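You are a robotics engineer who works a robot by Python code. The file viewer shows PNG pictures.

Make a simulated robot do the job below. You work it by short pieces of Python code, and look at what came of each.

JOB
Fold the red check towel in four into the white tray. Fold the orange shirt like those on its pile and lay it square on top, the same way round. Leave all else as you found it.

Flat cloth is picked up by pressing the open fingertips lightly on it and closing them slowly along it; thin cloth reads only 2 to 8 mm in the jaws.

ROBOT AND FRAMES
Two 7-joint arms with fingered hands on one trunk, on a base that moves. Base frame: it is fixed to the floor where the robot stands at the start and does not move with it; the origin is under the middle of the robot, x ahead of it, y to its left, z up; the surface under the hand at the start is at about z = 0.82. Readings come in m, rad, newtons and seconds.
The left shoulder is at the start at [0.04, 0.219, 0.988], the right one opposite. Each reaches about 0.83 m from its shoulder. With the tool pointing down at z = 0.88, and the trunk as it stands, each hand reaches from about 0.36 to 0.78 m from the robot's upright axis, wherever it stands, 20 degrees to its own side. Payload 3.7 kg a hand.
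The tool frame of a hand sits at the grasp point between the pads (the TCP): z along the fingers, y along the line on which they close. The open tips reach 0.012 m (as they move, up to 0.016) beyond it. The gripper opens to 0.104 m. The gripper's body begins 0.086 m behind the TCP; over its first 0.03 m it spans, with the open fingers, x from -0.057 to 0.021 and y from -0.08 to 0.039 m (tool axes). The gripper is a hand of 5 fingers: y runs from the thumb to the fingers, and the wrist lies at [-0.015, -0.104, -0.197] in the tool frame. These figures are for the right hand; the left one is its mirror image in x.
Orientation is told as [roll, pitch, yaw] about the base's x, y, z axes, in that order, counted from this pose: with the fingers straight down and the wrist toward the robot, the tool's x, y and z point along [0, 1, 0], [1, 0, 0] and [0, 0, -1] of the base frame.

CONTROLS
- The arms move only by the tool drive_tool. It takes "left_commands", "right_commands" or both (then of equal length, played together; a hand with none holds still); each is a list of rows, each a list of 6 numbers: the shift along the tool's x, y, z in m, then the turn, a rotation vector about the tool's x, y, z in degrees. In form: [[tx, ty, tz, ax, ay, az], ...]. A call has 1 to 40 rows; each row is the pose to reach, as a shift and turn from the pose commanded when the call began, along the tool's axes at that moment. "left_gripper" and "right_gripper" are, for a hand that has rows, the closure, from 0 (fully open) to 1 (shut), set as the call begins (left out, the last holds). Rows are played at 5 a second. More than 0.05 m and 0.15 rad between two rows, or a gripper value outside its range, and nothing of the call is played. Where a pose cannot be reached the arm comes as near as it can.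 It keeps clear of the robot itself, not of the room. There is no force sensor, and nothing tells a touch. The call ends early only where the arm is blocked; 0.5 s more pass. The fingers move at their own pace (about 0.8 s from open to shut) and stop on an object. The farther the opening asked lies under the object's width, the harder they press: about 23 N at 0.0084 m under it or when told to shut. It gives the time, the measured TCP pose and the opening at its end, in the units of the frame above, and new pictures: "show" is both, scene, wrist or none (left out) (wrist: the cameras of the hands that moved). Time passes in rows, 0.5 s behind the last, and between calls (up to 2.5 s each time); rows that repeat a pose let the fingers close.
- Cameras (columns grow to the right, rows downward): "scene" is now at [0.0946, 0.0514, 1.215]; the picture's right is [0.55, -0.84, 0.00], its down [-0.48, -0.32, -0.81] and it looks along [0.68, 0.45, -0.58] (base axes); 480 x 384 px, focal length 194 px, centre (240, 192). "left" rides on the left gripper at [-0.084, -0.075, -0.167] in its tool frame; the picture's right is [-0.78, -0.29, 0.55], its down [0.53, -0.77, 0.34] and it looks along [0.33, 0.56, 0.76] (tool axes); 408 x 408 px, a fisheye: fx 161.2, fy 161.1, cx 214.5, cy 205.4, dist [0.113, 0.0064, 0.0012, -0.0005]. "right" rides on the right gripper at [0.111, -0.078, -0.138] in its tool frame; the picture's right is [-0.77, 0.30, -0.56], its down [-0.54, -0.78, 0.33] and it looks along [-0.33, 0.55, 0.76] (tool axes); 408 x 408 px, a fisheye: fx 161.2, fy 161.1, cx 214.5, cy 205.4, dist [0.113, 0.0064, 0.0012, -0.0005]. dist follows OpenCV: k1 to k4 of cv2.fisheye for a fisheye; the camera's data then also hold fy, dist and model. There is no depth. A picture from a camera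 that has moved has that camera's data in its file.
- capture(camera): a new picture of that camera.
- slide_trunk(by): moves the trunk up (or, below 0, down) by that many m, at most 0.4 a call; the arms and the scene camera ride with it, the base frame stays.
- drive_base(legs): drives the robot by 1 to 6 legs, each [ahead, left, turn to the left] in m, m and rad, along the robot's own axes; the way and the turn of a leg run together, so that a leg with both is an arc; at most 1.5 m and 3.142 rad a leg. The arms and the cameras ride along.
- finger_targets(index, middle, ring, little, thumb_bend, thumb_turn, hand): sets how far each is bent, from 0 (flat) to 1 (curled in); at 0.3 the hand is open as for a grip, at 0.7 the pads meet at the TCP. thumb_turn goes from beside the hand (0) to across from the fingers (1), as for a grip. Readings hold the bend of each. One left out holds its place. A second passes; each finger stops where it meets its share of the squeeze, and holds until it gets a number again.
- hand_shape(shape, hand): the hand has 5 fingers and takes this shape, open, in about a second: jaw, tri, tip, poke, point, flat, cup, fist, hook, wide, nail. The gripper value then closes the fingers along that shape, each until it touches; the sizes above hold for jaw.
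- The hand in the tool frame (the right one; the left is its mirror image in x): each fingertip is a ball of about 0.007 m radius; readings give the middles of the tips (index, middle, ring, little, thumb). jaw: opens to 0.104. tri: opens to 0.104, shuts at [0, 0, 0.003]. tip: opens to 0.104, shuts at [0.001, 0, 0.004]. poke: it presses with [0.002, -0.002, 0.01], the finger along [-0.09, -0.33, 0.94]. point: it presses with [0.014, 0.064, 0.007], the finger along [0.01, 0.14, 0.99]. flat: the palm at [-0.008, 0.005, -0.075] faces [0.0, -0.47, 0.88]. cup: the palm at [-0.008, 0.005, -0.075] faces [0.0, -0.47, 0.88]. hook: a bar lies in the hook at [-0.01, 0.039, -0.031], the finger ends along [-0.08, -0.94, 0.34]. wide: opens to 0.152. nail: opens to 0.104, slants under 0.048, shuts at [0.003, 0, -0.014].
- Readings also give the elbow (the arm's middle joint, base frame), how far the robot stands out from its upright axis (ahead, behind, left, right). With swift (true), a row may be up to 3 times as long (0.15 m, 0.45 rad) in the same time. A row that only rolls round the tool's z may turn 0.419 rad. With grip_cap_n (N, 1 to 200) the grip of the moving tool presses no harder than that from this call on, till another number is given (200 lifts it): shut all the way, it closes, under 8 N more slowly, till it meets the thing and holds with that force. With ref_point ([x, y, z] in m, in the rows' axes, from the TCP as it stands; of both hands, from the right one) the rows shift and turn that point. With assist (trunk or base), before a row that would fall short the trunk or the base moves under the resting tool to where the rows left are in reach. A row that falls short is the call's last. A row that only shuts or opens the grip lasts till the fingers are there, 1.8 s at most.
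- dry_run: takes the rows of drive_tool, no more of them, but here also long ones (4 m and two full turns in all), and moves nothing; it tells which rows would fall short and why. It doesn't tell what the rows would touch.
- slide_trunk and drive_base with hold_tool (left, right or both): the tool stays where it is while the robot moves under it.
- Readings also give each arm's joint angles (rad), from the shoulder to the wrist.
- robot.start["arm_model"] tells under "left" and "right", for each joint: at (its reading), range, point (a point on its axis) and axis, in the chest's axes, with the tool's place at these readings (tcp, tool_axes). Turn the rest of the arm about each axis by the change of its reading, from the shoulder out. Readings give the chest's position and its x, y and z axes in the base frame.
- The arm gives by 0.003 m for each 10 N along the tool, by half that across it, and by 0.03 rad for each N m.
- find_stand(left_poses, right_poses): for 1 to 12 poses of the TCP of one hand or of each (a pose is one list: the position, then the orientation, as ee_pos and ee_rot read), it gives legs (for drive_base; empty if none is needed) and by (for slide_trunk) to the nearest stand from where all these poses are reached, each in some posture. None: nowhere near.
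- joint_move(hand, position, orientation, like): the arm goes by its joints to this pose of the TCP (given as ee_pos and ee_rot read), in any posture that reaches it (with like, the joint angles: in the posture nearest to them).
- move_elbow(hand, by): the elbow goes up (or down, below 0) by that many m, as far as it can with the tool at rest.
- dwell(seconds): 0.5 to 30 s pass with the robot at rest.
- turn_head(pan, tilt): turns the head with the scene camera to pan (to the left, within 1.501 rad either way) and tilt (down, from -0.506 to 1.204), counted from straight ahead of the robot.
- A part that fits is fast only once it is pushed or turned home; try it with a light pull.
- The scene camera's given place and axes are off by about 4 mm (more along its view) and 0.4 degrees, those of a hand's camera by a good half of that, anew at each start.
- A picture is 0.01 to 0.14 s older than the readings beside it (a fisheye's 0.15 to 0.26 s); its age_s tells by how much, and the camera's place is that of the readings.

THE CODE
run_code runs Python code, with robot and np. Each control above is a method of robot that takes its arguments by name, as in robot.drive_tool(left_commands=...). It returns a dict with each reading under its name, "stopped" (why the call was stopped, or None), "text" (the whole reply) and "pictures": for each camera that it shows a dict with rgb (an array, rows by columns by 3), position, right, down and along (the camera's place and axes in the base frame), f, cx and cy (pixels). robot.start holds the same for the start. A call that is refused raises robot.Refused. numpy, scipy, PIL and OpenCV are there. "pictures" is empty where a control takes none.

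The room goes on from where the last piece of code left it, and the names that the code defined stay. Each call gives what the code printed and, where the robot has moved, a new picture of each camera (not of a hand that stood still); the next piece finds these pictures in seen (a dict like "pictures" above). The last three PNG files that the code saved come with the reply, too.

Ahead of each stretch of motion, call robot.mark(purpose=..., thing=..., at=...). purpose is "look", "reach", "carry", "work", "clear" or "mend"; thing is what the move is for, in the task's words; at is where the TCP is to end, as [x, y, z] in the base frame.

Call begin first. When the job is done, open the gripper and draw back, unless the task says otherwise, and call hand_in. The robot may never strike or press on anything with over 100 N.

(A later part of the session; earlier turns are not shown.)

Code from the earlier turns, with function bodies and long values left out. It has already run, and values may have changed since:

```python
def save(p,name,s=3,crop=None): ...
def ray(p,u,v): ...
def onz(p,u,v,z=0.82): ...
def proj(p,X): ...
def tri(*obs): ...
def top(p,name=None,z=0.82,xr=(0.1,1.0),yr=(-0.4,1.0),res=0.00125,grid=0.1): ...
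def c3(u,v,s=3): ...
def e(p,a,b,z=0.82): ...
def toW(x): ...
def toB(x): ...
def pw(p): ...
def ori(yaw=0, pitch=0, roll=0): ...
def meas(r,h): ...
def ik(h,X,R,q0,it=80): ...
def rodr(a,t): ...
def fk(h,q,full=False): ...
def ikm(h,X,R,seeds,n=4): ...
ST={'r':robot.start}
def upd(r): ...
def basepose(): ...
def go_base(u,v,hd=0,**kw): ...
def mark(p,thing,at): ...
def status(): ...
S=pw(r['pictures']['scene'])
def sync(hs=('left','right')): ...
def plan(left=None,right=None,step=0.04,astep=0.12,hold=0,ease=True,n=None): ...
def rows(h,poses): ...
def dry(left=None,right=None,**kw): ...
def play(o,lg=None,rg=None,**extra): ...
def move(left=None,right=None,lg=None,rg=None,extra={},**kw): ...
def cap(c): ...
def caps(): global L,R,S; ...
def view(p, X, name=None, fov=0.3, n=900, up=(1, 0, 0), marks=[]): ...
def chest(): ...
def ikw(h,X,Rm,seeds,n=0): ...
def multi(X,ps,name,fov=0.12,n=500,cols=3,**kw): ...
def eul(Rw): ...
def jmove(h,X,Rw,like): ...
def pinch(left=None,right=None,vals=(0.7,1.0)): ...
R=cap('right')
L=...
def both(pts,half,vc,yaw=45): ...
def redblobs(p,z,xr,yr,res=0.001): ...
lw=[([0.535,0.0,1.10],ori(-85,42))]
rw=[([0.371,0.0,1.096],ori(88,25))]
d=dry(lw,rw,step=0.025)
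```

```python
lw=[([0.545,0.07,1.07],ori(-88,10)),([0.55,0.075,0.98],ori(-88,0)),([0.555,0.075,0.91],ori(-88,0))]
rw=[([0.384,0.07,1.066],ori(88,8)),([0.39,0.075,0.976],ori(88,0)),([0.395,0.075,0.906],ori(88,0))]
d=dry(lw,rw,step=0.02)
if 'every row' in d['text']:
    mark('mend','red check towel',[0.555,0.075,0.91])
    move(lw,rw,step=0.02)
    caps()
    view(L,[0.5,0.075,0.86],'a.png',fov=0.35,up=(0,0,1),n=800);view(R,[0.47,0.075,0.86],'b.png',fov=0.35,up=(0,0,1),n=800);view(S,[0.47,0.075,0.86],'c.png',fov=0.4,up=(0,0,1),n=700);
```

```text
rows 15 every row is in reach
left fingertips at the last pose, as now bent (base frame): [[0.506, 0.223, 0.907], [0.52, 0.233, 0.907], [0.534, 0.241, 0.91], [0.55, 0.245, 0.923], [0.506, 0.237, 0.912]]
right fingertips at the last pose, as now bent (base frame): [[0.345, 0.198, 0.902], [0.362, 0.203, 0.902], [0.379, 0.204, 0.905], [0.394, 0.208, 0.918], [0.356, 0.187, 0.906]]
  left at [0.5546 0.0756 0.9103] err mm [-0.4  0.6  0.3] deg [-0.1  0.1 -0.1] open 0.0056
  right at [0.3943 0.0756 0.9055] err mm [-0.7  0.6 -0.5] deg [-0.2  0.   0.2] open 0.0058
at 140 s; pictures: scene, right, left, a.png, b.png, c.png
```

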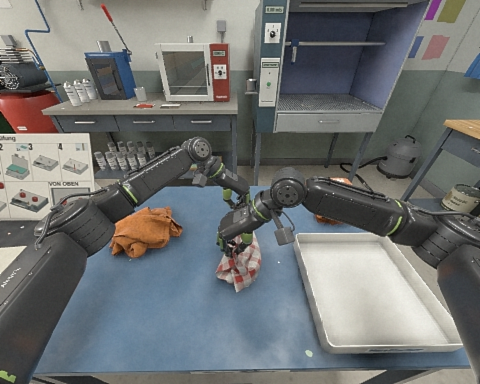

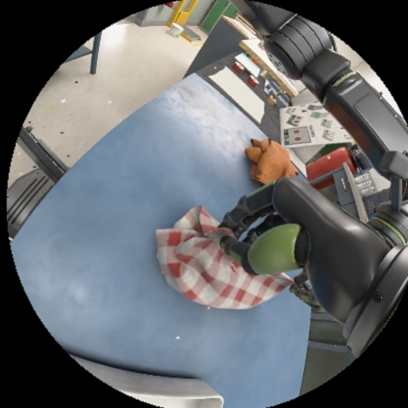

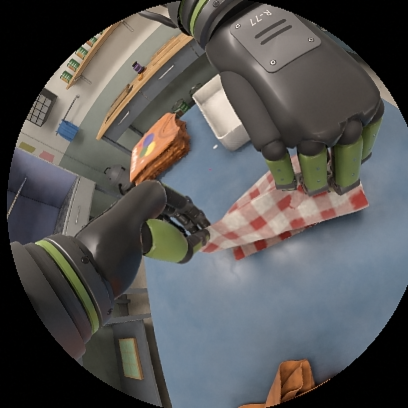

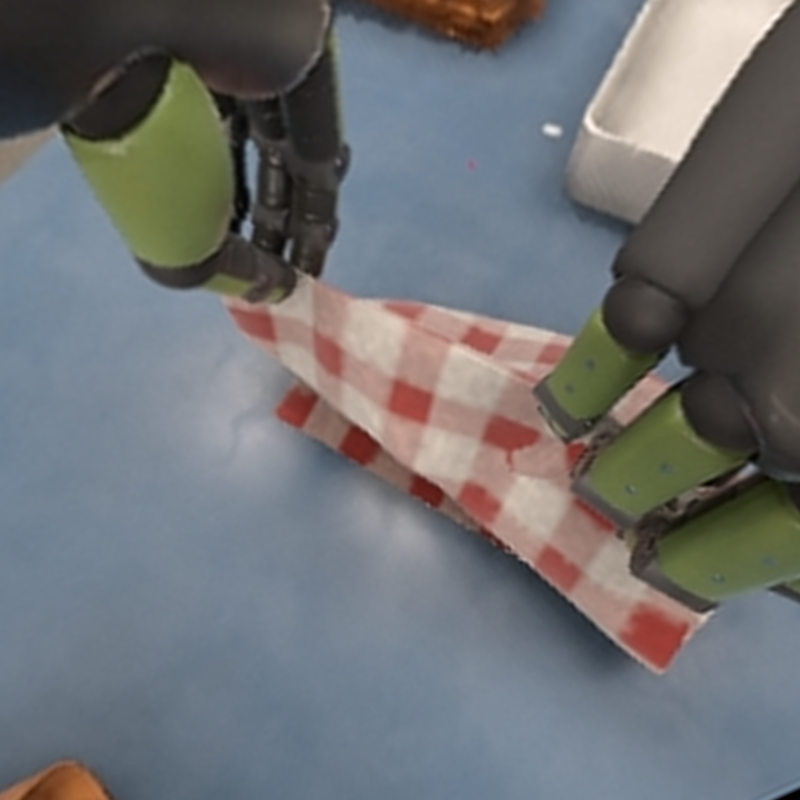

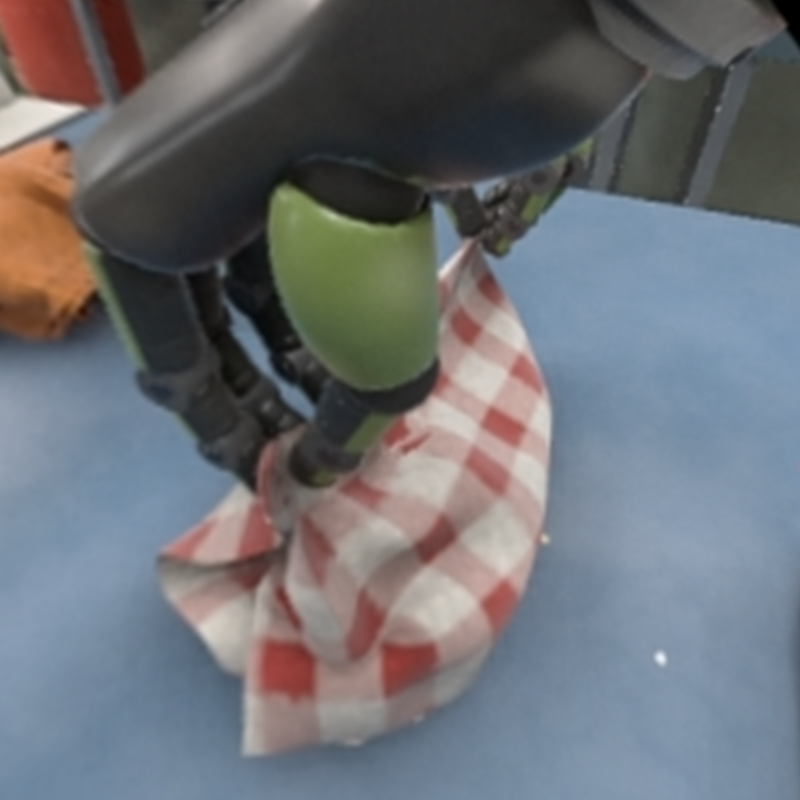

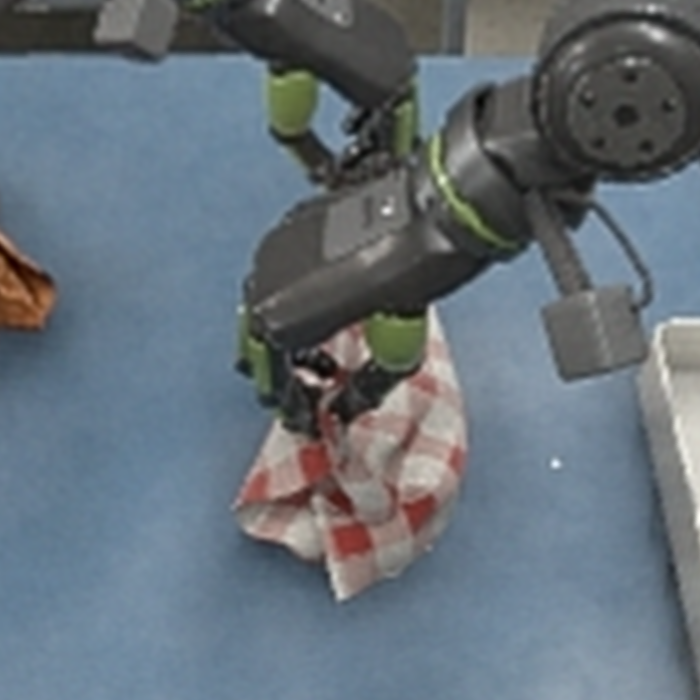

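```python
mark('mend','red check towel',[0.56,-0.01,0.86])
move([([0.558,0.03,0.885],ori(-86)),([0.56,-0.01,0.858],ori(-84))],[([0.398,0.04,0.885],ori(86)),([0.40,0.005,0.865],ori(84))],step=0.018)
move([[0.56,-0.01,0.858]],[[0.40,0.005,0.865]],lg=0.55,rg=0.55,n=1)
lw=[([0.56,0.0,0.915],ori(-80)),([0.565,0.14,0.95],ori(-50))]; rw=[([0.40,0.0,0.92],ori(80)),([0.46,-0.10,0.97],ori(50))]
d=dry(lw,rw)
if 'every row' in d['text']:
    move(lw,rw); caps()
    kw=dict(xr=(0.28,0.68),yr=(-0.15,0.28),res=0.0005,grid=0.05)
    top(S,'c.png',z=0.828,**kw);top(L,'a.png',z=0.828,**kw);top(R,'b.png',z=0.824,**kw)
```

```text
left at [ 0.5591 -0.0103  0.8581] err mm [-0.9 -0.3  0.1] deg [ 0.2  0.2 -0.2] open 0.0056
  right at [0.4002 0.0051 0.8652] err mm [0.2 0.1 0.2] deg [0.2 0.1 0.3] open 0.0058
  left at [ 0.5596 -0.0099  0.8581] err mm [-0.4  0.1  0.1] deg [ 0.2  0.1 -0.2] open 0.0466
  right at [0.3997 0.0053 0.8652] err mm [-0.3  0.3  0.2] deg [0.1 0.1 0.3] open 0.047
rows 8 every row is in reach
left fingertips at the last pose, as now bent (base frame): [[0.52, 0.28, 0.947], [0.529, 0.295, 0.947], [0.538, 0.309, 0.951], [0.547, 0.32, 0.963], [0.471, 0.319, 0.947]]
right fingertips at the last pose, as now bent (base frame): [[0.474, 0.073, 0.966], [0.49, 0.067, 0.966], [0.506, 0.06, 0.97], [0.519, 0.056, 0.982], [0.456, 0.013, 0.967]]
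  left at [0.564  0.1409 0.95  ] err mm [-1.   0.9  0. ] deg [-0.3 -0.3 -0. ] open 0.0468
  right at [ 0.4589 -0.0991  0.9706] err mm [-1.1  0.9  0.6] deg [0.  0.2 0.2] open 0.0476
at 145 s; pictures: scene, right, left, c.png, a.png, b.png
```

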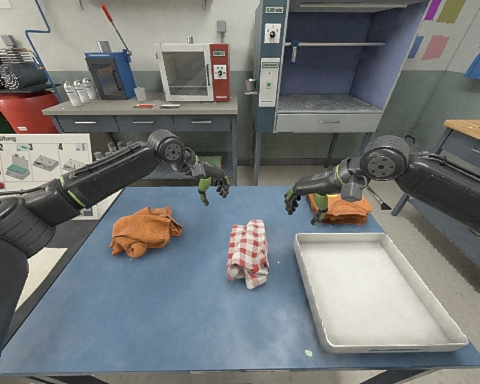

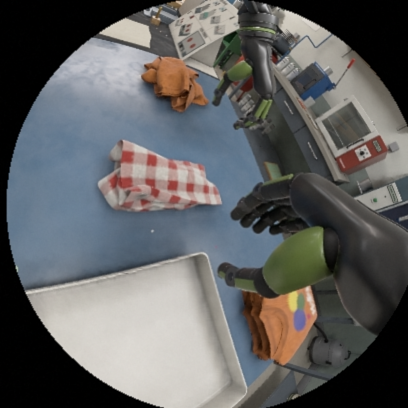

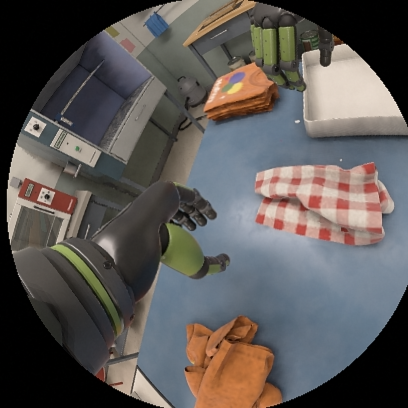

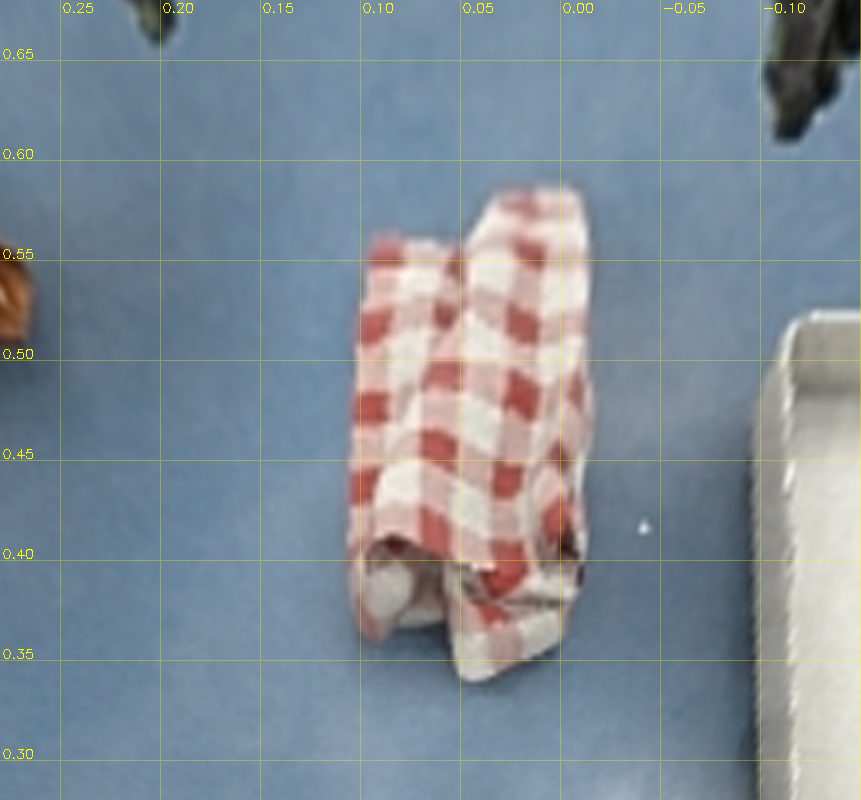

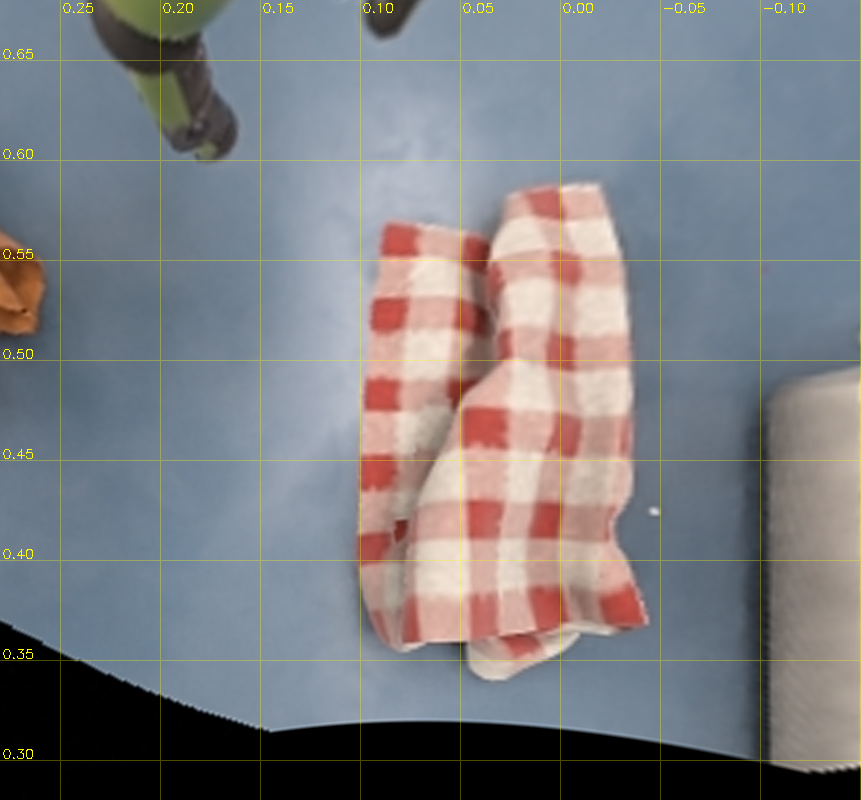

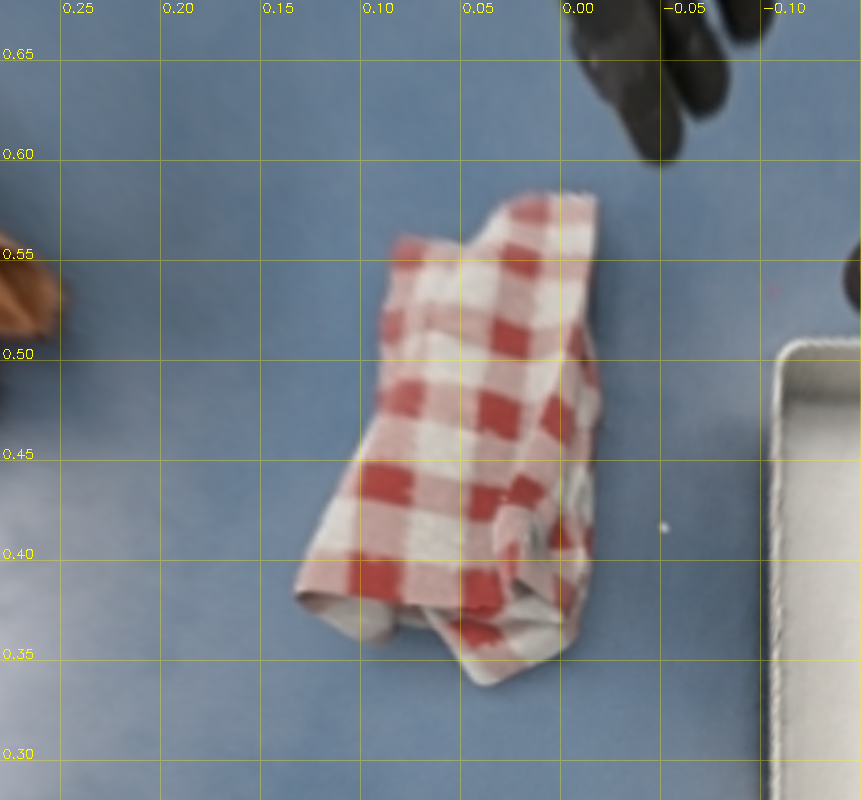

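```python
G=[0.550,0.071]
mark('mend','red check towel',[*G,0.833])
move([([*G,0.875],ori(-45)),([*G,0.8325],ori(-45))],None,lg=0.62,step=0.022)
pinch(left=[*G,0.832],vals=(0.8,1.0))
move([([G[0],G[1]+0.003,0.86],ori(-45)),([0.55,0.12,0.96],ori(-45,5)),([0.54,0.13,1.15],ori(-45,20))],None,step=0.03)
caps()
view(L,[0.5,0.08,0.98],'a.png',fov=0.45,up=(0,0,1),n=800);view(R,[0.5,0.08,0.97],'b.png',fov=0.5,up=(0,0,1),n=800);view(S,[0.5,0.08,0.97],'c.png',fov=0.5,up=(0,0,1),n=800);
```

```text
left at [0.5495 0.0706 0.8355] err mm [-0.5 -0.4  3. ] deg [-0.3 -0.1  0.1] open 0.0396
  left at [0.5496 0.071  0.8352] err mm [-0.4 -0.   3.2] deg [-0.1  0.1  0.1] open 0.0286
  left at [0.5497 0.071  0.8354] err mm [-0.3  0.   3.4] deg [-0.1  0.1  0.1] open 0.011
STOPPED: stopped in row 13 (left hand): the arm was blocked; the commanded pose is now the measured one
time: 151.9
left_ee_pos: [0.476, 0.2862, 1.1511]
left_ee_rot: [-0.002, -0.347, -0.483]
left_opening: 0.0
left_shape: jaw
left_bend: [0.7, 0.71, 0.72, 0.72, 0.71, 1.0]
left_fingertips: [[-0.0062, 0.0027, 0.0038], [0.0066, 0.0023, 0.0045], [0.0274, -0.0001, -0.0002], [0.0417, 0.0016, -0.0125], [-0.0012, -0.008, 0.0027]]
left_joint angles: [1.738, 0.668, -1.162, 1.63, 1.52, -1.098, 0.244]
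left_elbow: [0.131, 0.5331, 1.1592]
right_ee_pos: [0.4677, 0.0422, 0.9704]
right_ee_rot: [0.003, 0.002, 1.178]
right_opening: 0.0476
right_shape: jaw
right_bend: [0.52, 0.52, 0.52, 0.52, 0.52, 1.0]
right_fingert
Traceback (most recent call last):
  File "code46", line 6, in <module>
    move([([G[0],G[1]+0.003,0.86],ori(-45)),([0.55,0.12,0.96],ori(-45,5)),([0.54,0.13,1.15],ori(-45,20))],None,step=0.03)
    ~~~~^^^^^^^^^^^^^^^^^^^^^^^^^^^^^^^^^^^^^^^^^^^^^^^^^^^^^^^^^^^^^^^^^^^^^^^^^^^^^^^^^^^^^^^^^^^^^^^^^^^^^^^^^^^^^^^^^
  File "code7", line 53, in move
    def move(left=None,right=None,lg=None,rg=None,extra={},**kw): return play(plan(left,right,**kw),lg,rg,**extra)
                                                                         ~~~~^^^^^^^^^^^^^^^^^^^^^^^^^^^^^^^^^^^^^
  File "code7", line 49, in play
    print(r['text'][:600]); sync(list(o)); raise RuntimeError('stopped')
                                           ^^^^^^^^^^^^^^^^^^^^^^^^^^^^^
RuntimeError: stopped
at 152 s; pictures: scene, left
```

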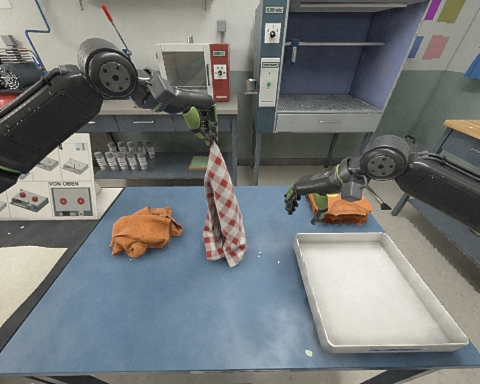

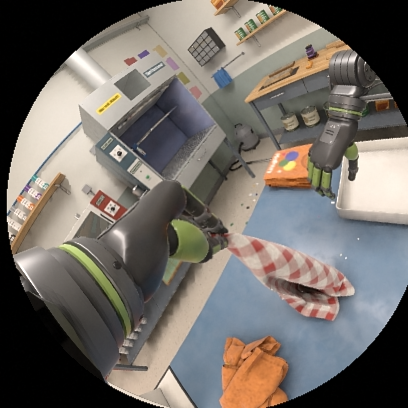

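```python
print(ST['r']['text'][600:]); status()
caps()
va=view(L,[0.5,0.1,0.92],'a.png',fov=0.3,up=(0,0,1),n=800);vb=view(R,[0.5,0.1,0.92],'b.png',fov=0.35,up=(0,0,1),n=800);vc=view(S,[0.5,0.1,0.95],'c.png',fov=0.4,up=(0,0,1),n=800);
```

```text
ips: [[0.0062, 0.0312, 0.0038], [-0.0113, 0.0306, 0.0041], [-0.0283, 0.0316, 0.0003], [-0.0417, 0.033, -0.0122], [0.0001, -0.0314, 0.0028]]
right_joint angles: [1.459, 0.988, -1.225, 1.932, 1.564, -1.185, 0.065]
right_elbow: [0.3292, -0.3211, 1.0939]
left joints allow a turn about the tool's z of: [1.745, -2.793]
trunk travel left (down, up): [-0.346, 0.126]
robot x, y, heading: [-0.0341, 0.0595, 0.306]
stands out: [0.6, 0.38, 0.48, 0.55]
chest position: [-0.0291, 0.0622, 1.1078]
chest axes: [[0.9544, 0.2984, -0.0022], [-0.2984, 0.9545, 0.0004], [0.0022, 0.0003, 1.0]]
head pan, tilt: [0.0, 0.661]
stopped in row 13 (left hand): the arm was blocked; the commanded pose is now the measured one
left [0.5396 0.1317 1.1511] yaw -45.0 pitch 19.9 roll -0.1 open 0.0 q [ 1.74  0.67 -1.16  1.63  1.52 -1.1   0.24] elb [0.28 0.47 1.16]
right [ 0.4591 -0.0988  0.9704] yaw 50.2 pitch -0.1 roll 0.2 open 0.0476 q [ 1.46  0.99 -1.23  1.93  1.56 -1.18  0.06] elb [ 0.22 -0.4   1.09]
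chest [-0.009  0.068  1.108] t 151.9
at 153 s; pictures: a.png, b.png, c.png
```

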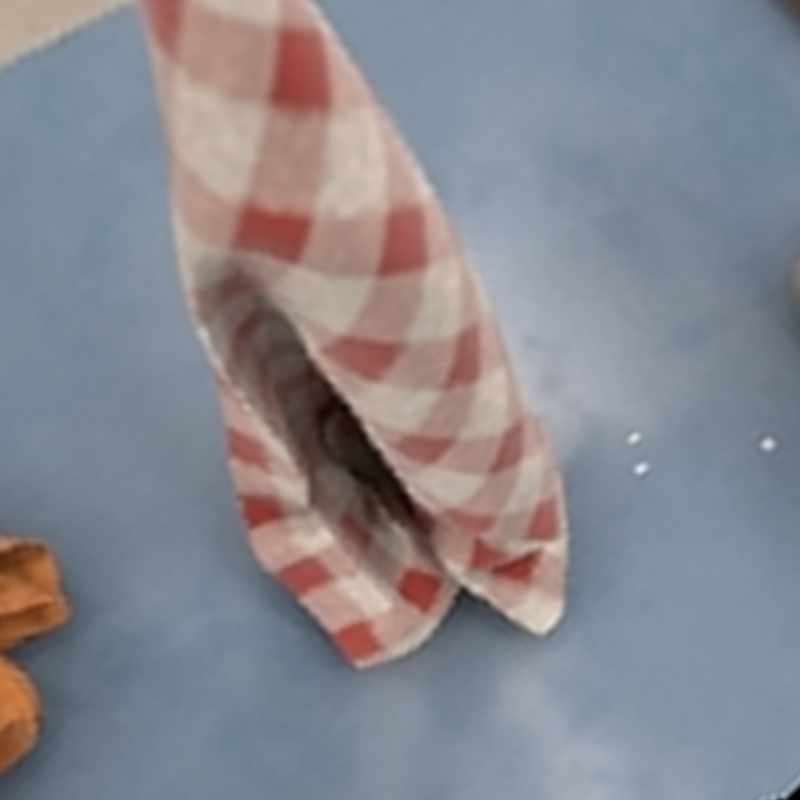

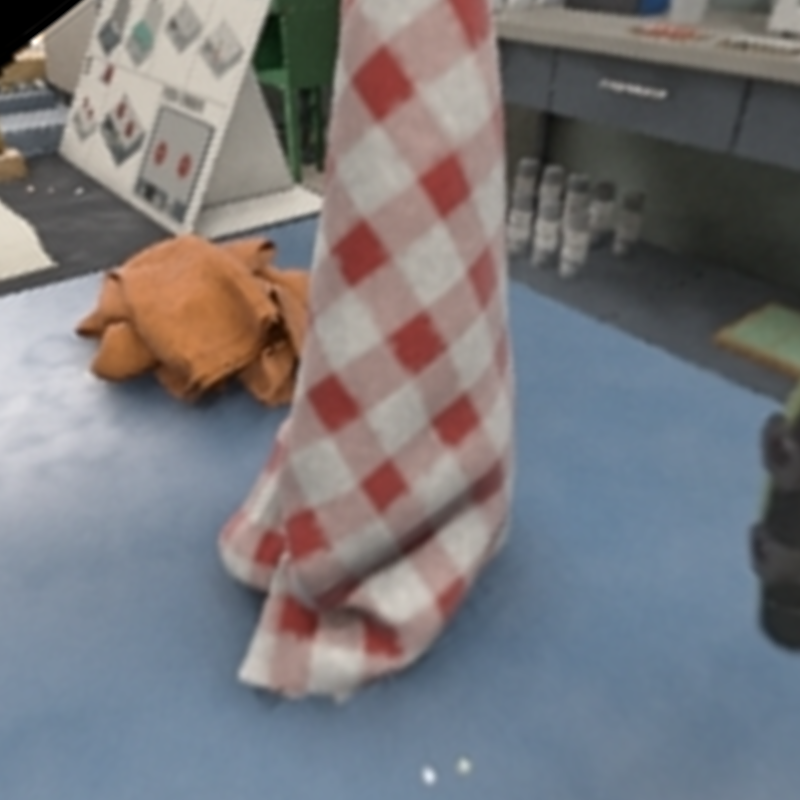

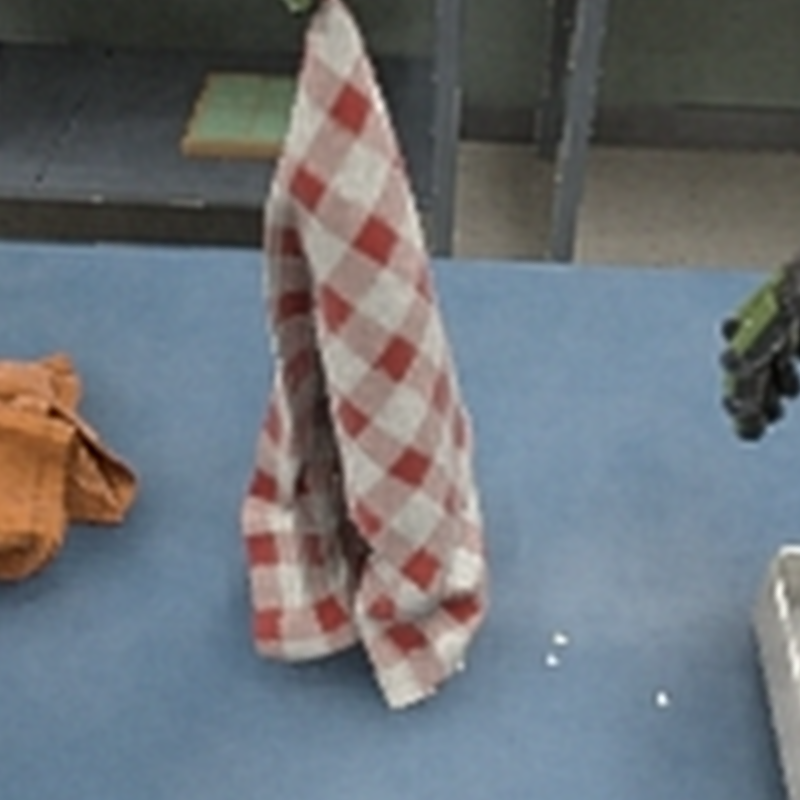

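```python
print(tri((va,358,666),(vc,258,659)), tri((va,355,640),(vc,266,625)), tri((va,303,577),(vc,261,549)), tri((va,422,591),(vc,330,613)), tri((va,543,633),(vc,395,710),(vb,240,680)))
top(L,'a.png',z=0.83,xr=(0.35,0.65),yr=(-0.02,0.28),res=0.0004,grid=0.02);
for h,X,o in(('left',[0.63,0.22,1.15],ori(-45,15)),('left',[0.63,-0.04,0.96],ori(-45,10)),('left',[0.63,0.16,0.84],ori(-45,0)),('right',[0.285,0.22,1.15],ori(60,15)),('right',[0.285,-0.04,0.96],ori(60,0)),('right',[0.285,0.16,0.84],ori(50,0))):
    q,e_=ikw(h,X,o,[ST['r'][h+'_joint angles']]); print(h,X,q.round(2),round(e_,4))
```

```text
(array([0.4315, 0.166 , 0.8191]), [0.0055, 0.0055]) (array([0.4397, 0.1617, 0.8392]), [0.0052, 0.0052]) (array([0.4692, 0.1675, 0.8658]), [0.0048, 0.0048]) (array([0.4414, 0.1275, 0.8516]), [0.0048, 0.0048]) (array([0.4022, 0.0888, 0.8232]), [0.0051, 0.0059, 0.0021])
left [0.63, 0.22, 1.15] [ 1.76  0.57 -1.15  1.07  1.69 -1.22 -0.26] 0.0002
left [0.63, -0.04, 0.96] [ 1.54  0.06 -1.39  0.97  1.33 -0.88  0.15] 0.0001
left [0.63, 0.16, 0.84] [ 1.35  0.44 -1.39  1.09  1.47 -0.91 -0.19] 0.0001
right [0.285, 0.22, 1.15] [ 1.93  0.14 -1.13  1.99  1.38 -1.29  0.96] 0.0004
right [0.285, -0.04, 0.96] [ 1.4   1.03 -1.13  2.48  1.52 -1.23  0.42] 0.012
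right [0.285, 0.16, 0.84] [ 1.25  0.23 -1.59  2.22  0.69 -1.4   1.12] 0.0005
at 153 s; pictures: a.png
```

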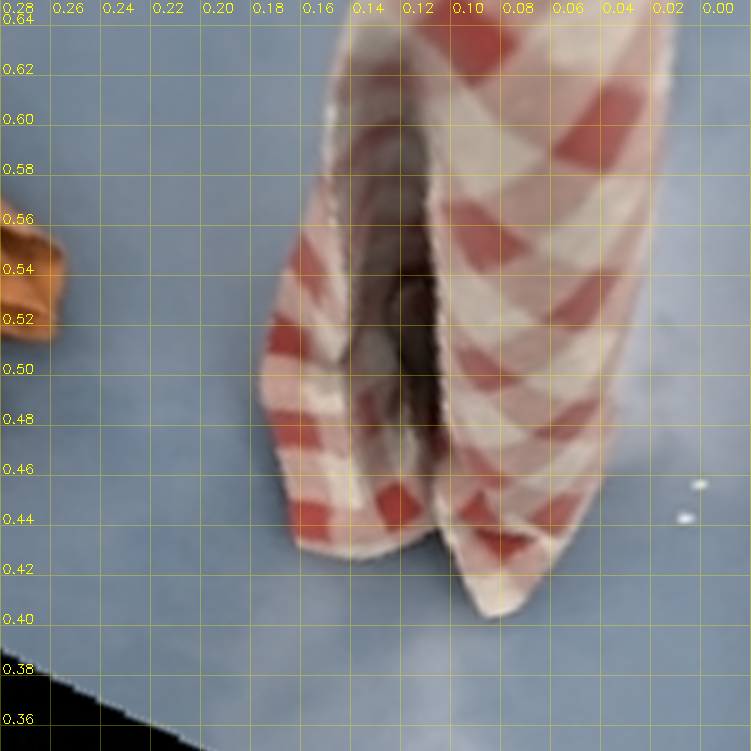

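```python
G=[0.444,0.148]
rw=[([0.405,0.05,0.94],ori(48)),([0.43,0.146,0.895],ori(45)),([*G,0.83],ori(45))]
d=dry(None,rw,step=0.03)
if 'every row' in d['text']:
    mark('mend','red check towel',[*G,0.83])
    move(None,rw,rg=0.55,step=0.03); caps()
    multi([*G,0.835],[R,L,S],'a.png',fov=0.16,up=(0,0,1));
```

```text
rows 13 every row is in reach
right fingertips at the last pose, as now bent (base frame): [[0.386, 0.304, 0.827], [0.402, 0.296, 0.827], [0.417, 0.289, 0.831], [0.43, 0.284, 0.843], [0.363, 0.246, 0.828]]
  right at [0.4418 0.15   0.8308] err mm [-2.2  2.   0.8] deg [0.1 0.1 0.3] open 0.0476
at 156 s; pictures: scene, right, a.png
```

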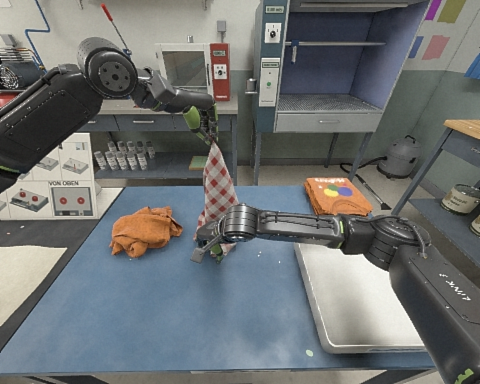

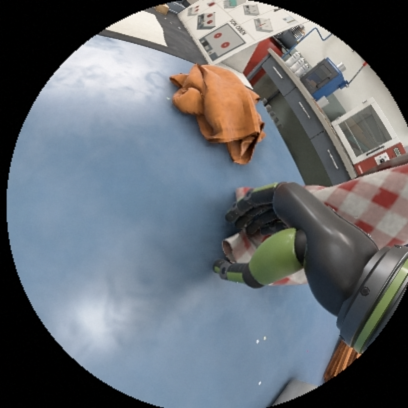

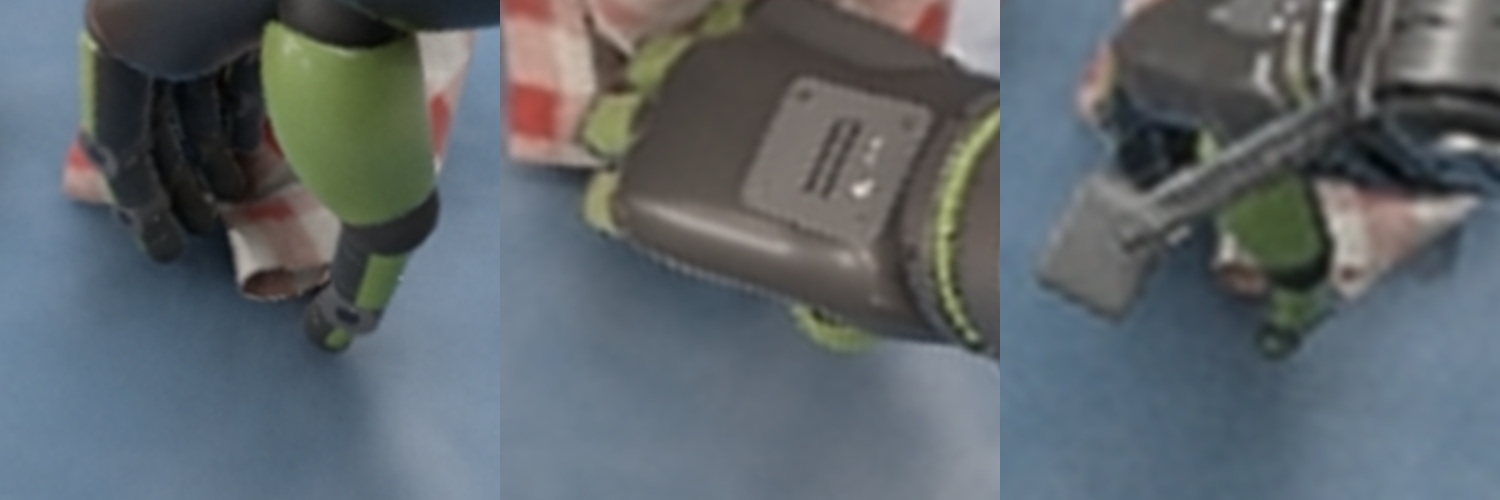

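```python
vv=multi([0.47,0.19,0.835],[R,L,S],'a.png',fov=0.16,up=(0,0,1))
top(L,'b.png',z=0.828,xr=(0.38,0.62),yr=(0.05,0.29),res=0.0003,grid=0.02);
```

```text
at 156 s; pictures: a.png, b.png
```

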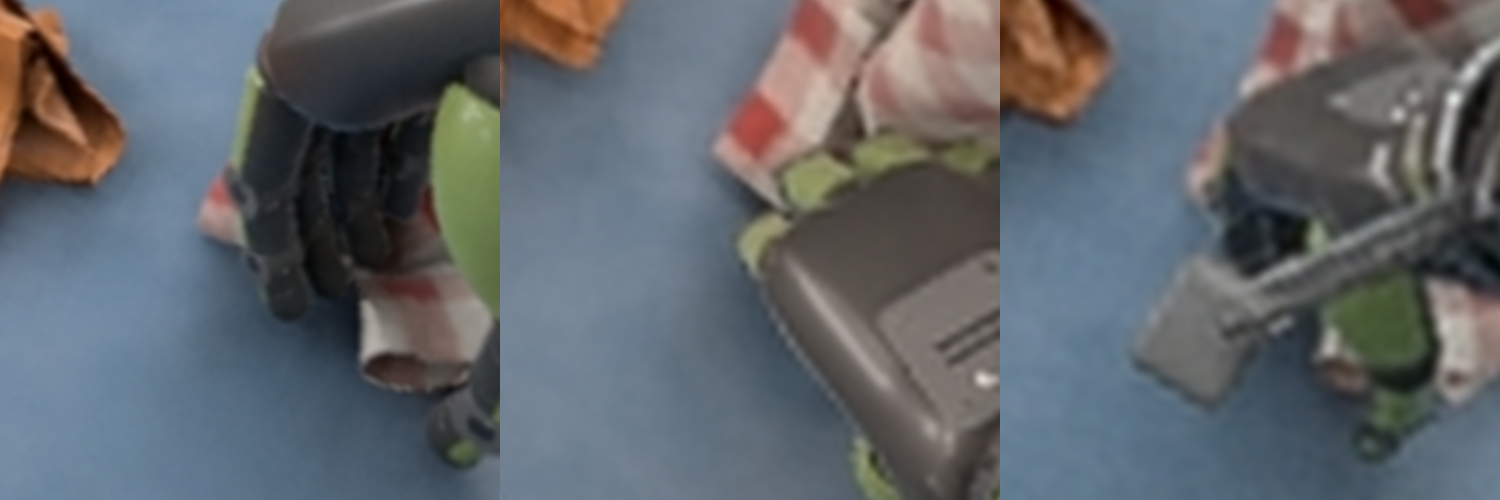

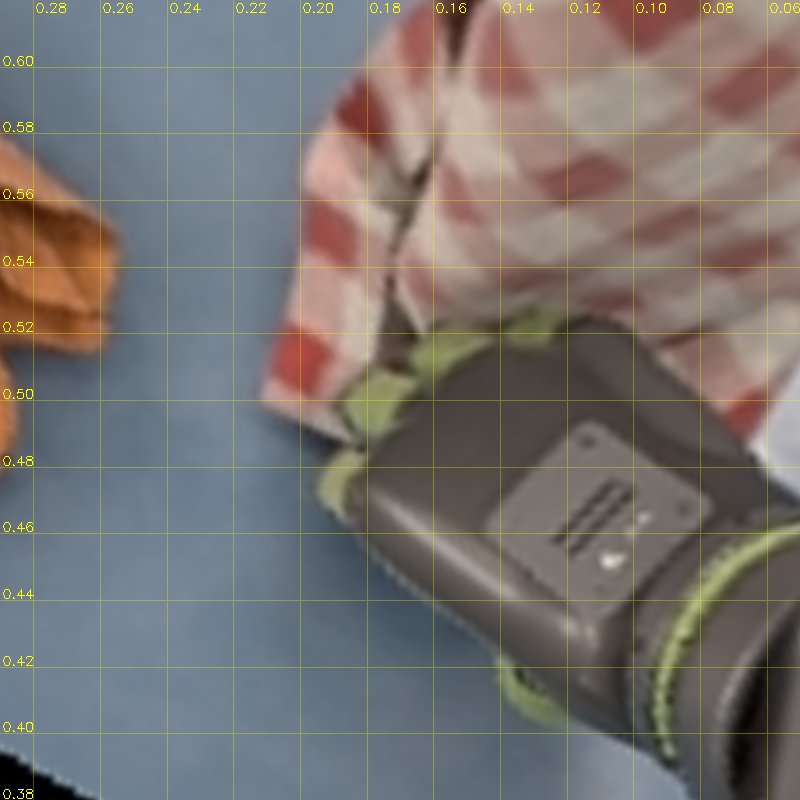

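```python
lw=[([0.58,0.135,1.115],ori(-45,18)),([0.645,0.14,1.05],ori(-45,15))]; rw=[([0.42,0.14,0.865],ori(45)),([0.42,0.13,0.915],ori(45))]
d=dry(lw,rw,step=0.02)
if 'every row' in d['text']:
    mark('mend','red check towel',[0.645,0.14,1.05])
    move(lw,rw,step=0.02); caps()
    vv=multi([0.52,0.16,0.84],[R,L,S],'a.png',fov=0.25,up=(0,0,1))
    top(L,'b.png',z=0.828,xr=(0.40,0.70),yr=(0.0,0.3),res=0.0004,grid=0.02);
```

```text
rows 9 every row is in reach
left fingertips at the last pose, as now bent (base frame): [[0.575, 0.318, 1.048], [0.58, 0.33, 1.046], [0.587, 0.35, 1.051], [0.592, 0.363, 1.063], [0.567, 0.328, 1.046]]
right fingertips at the last pose, as now bent (base frame): [[0.369, 0.28, 0.912], [0.384, 0.272, 0.912], [0.399, 0.264, 0.916], [0.413, 0.26, 0.928], [0.345, 0.221, 0.913]]
  left at [0.6452 0.1404 1.0516] err mm [0.2 0.4 1.6] deg [-0.1 -0.4  0.1] open 0.0
  right at [0.4186 0.1311 0.9159] err mm [-1.4  1.1  0.9] deg [0.2 0.1 0.2] open 0.0476
at 159 s; pictures: scene, right, left, a.png, b.png
```

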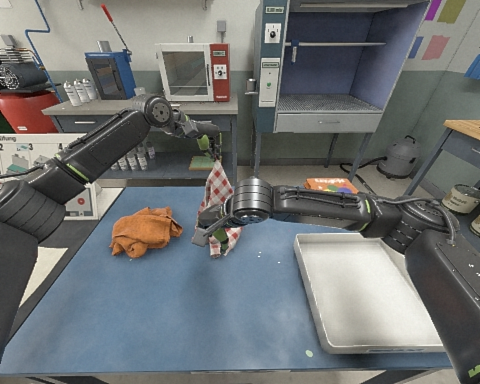

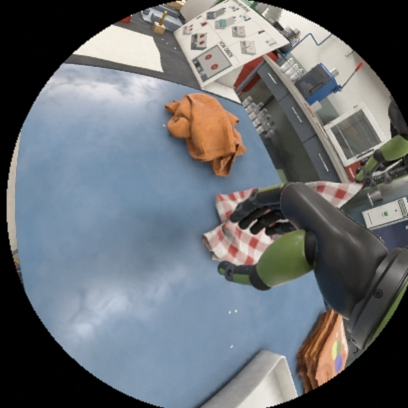

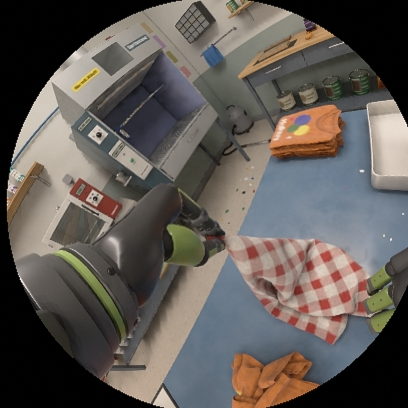

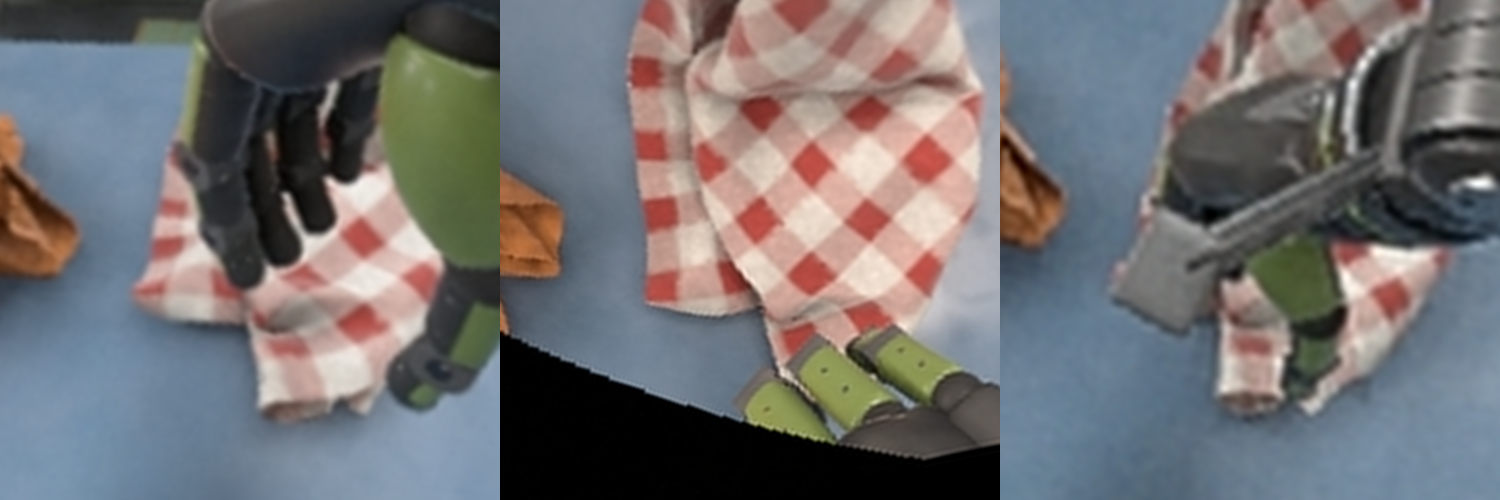

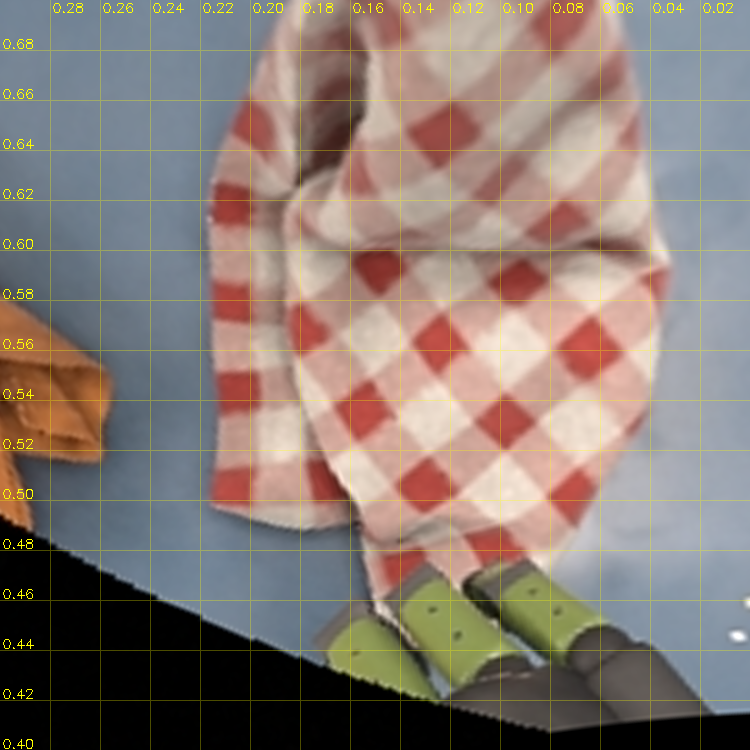

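```python
print(tri((vv[0],135,297),(vv[1],146,303)), onz(vv[0],135,297,0.83), onz(vv[0],242,325,0.823))
G=[0.503,0.193]
rw=[([0.49,0.185,0.895],ori(45)),([*G,0.865],ori(45)),([*G,0.829],ori(45))]
d=dry(None,rw,step=0.02)
if 'every row' in d['text']:
    mark('mend','red check towel',[*G,0.829])
    move(None,rw,rg=0.6,step=0.02); caps()
    multi([*G,0.835],[R,L,S],'a.png',fov=0.16,up=(0,0,1));
```

```text
(array([0.4977, 0.2156, 0.8263]), [0.0001, 0.0001]) [0.49436774 0.21442051 0.83      ] [0.48552155 0.16194063 0.823     ]
rows 10 every row is in reach
right fingertips at the last pose, as now bent (base frame): [[0.429, 0.365, 0.826], [0.444, 0.357, 0.826], [0.459, 0.349, 0.829], [0.473, 0.345, 0.841], [0.405, 0.306, 0.827]]
  right at [0.5013 0.1945 0.8292] err mm [-1.7  1.5  0.2] deg [0.  0.  0.3] open 0.0412
at 162 s; pictures: scene, right, a.png
```

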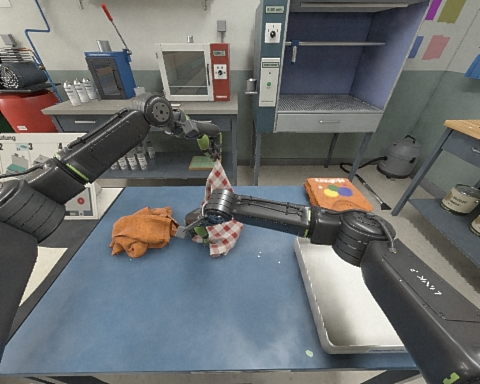

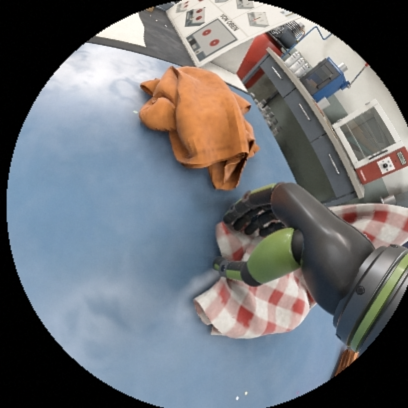

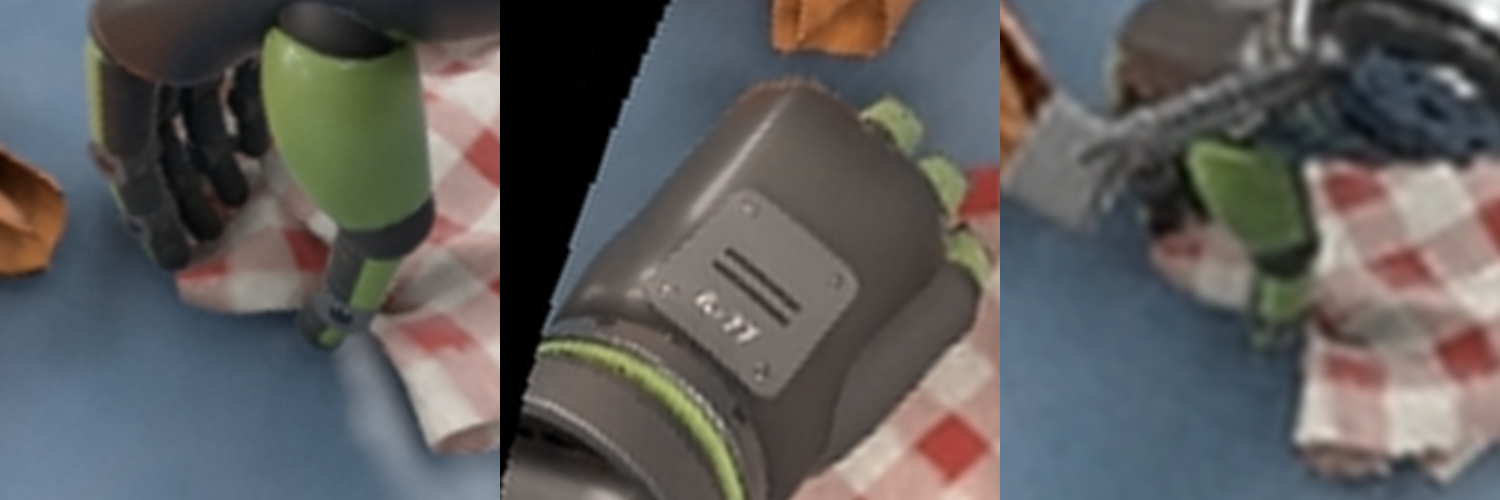

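```python
G=[0.505,0.193]
move(None,[[*G,0.826]],n=1)
pinch(right=[*G,0.826],vals=(0.8,1.0))
lw=[([0.645,0.14,1.055],ori(-45,15)),([0.64,0.15,1.09],ori(-45,15)),([0.635,0.16,1.175],ori(-45,15))]
rw=[([0.495,0.193,0.86],ori(45)),([0.40,0.18,1.0],ori(52,5)),([0.305,0.16,1.17],ori(60,15))]
d=dry(lw,rw,step=0.03)
if 'every row' in d['text']:
    mark('mend','red check towel',[0.305,0.16,1.17])
    move(lw,rw,step=0.03); caps(); status()
    vv=multi([0.47,0.16,1.0],[R,L,S],'a.png',fov=0.5,up=(0,0,1))
```

```text
right at [0.5022 0.195  0.8285] err mm [-2.8  2.   2.5] deg [0.2 0.  0.4] open 0.0418
  right at [0.5026 0.1948 0.8287] err mm [-2.4  1.8  2.7] deg [0.2 0.  0.3] open 0.0264
  right at [0.5028 0.1947 0.8271] err mm [-2.2  1.7  1.1] deg [ 0.1 -0.1  0.3] open 0.0148
rows 15 every row is in reach
left fingertips at the last pose, as now bent (base frame): [[0.559, 0.334, 1.172], [0.564, 0.346, 1.171], [0.571, 0.366, 1.176], [0.577, 0.379, 1.188], [0.551, 0.344, 1.171]]
right fingertips at the last pose, as now bent (base frame): [[0.238, 0.256, 1.172], [0.255, 0.253, 1.172], [0.272, 0.248, 1.174], [0.286, 0.244, 1.186], [0.24, 0.241, 1.172]]
  left at [0.6341 0.1597 1.1758] err mm [-0.9 -0.3  0.8] deg [-0.  -0.2 -0. ] open 0.0
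  right at [0.304  0.16   1.1711] err mm [-1.   0.   1.1] deg [-0.2  0.3 -0.1] open 0.005
left [0.6341 0.1597 1.1758] yaw -45.0 pitch 15.1 roll 0.1 open 0.0 q [ 1.81  0.41 -1.13  0.98  1.62 -1.24 -0.18] elb [0.32 0.4  1.19]
right [0.304  0.16   1.1711] yaw 59.9 pitch 14.7 roll 0.1 open 0.005 q [ 1.83  0.28 -0.96  2.04  1.46 -1.42  0.82] elb [ 0.32 -0.22  1.2 ]
chest [-0.009  0.069  1.107] t 167.3
at 167 s; pictures: scene, right, left, a.png
```

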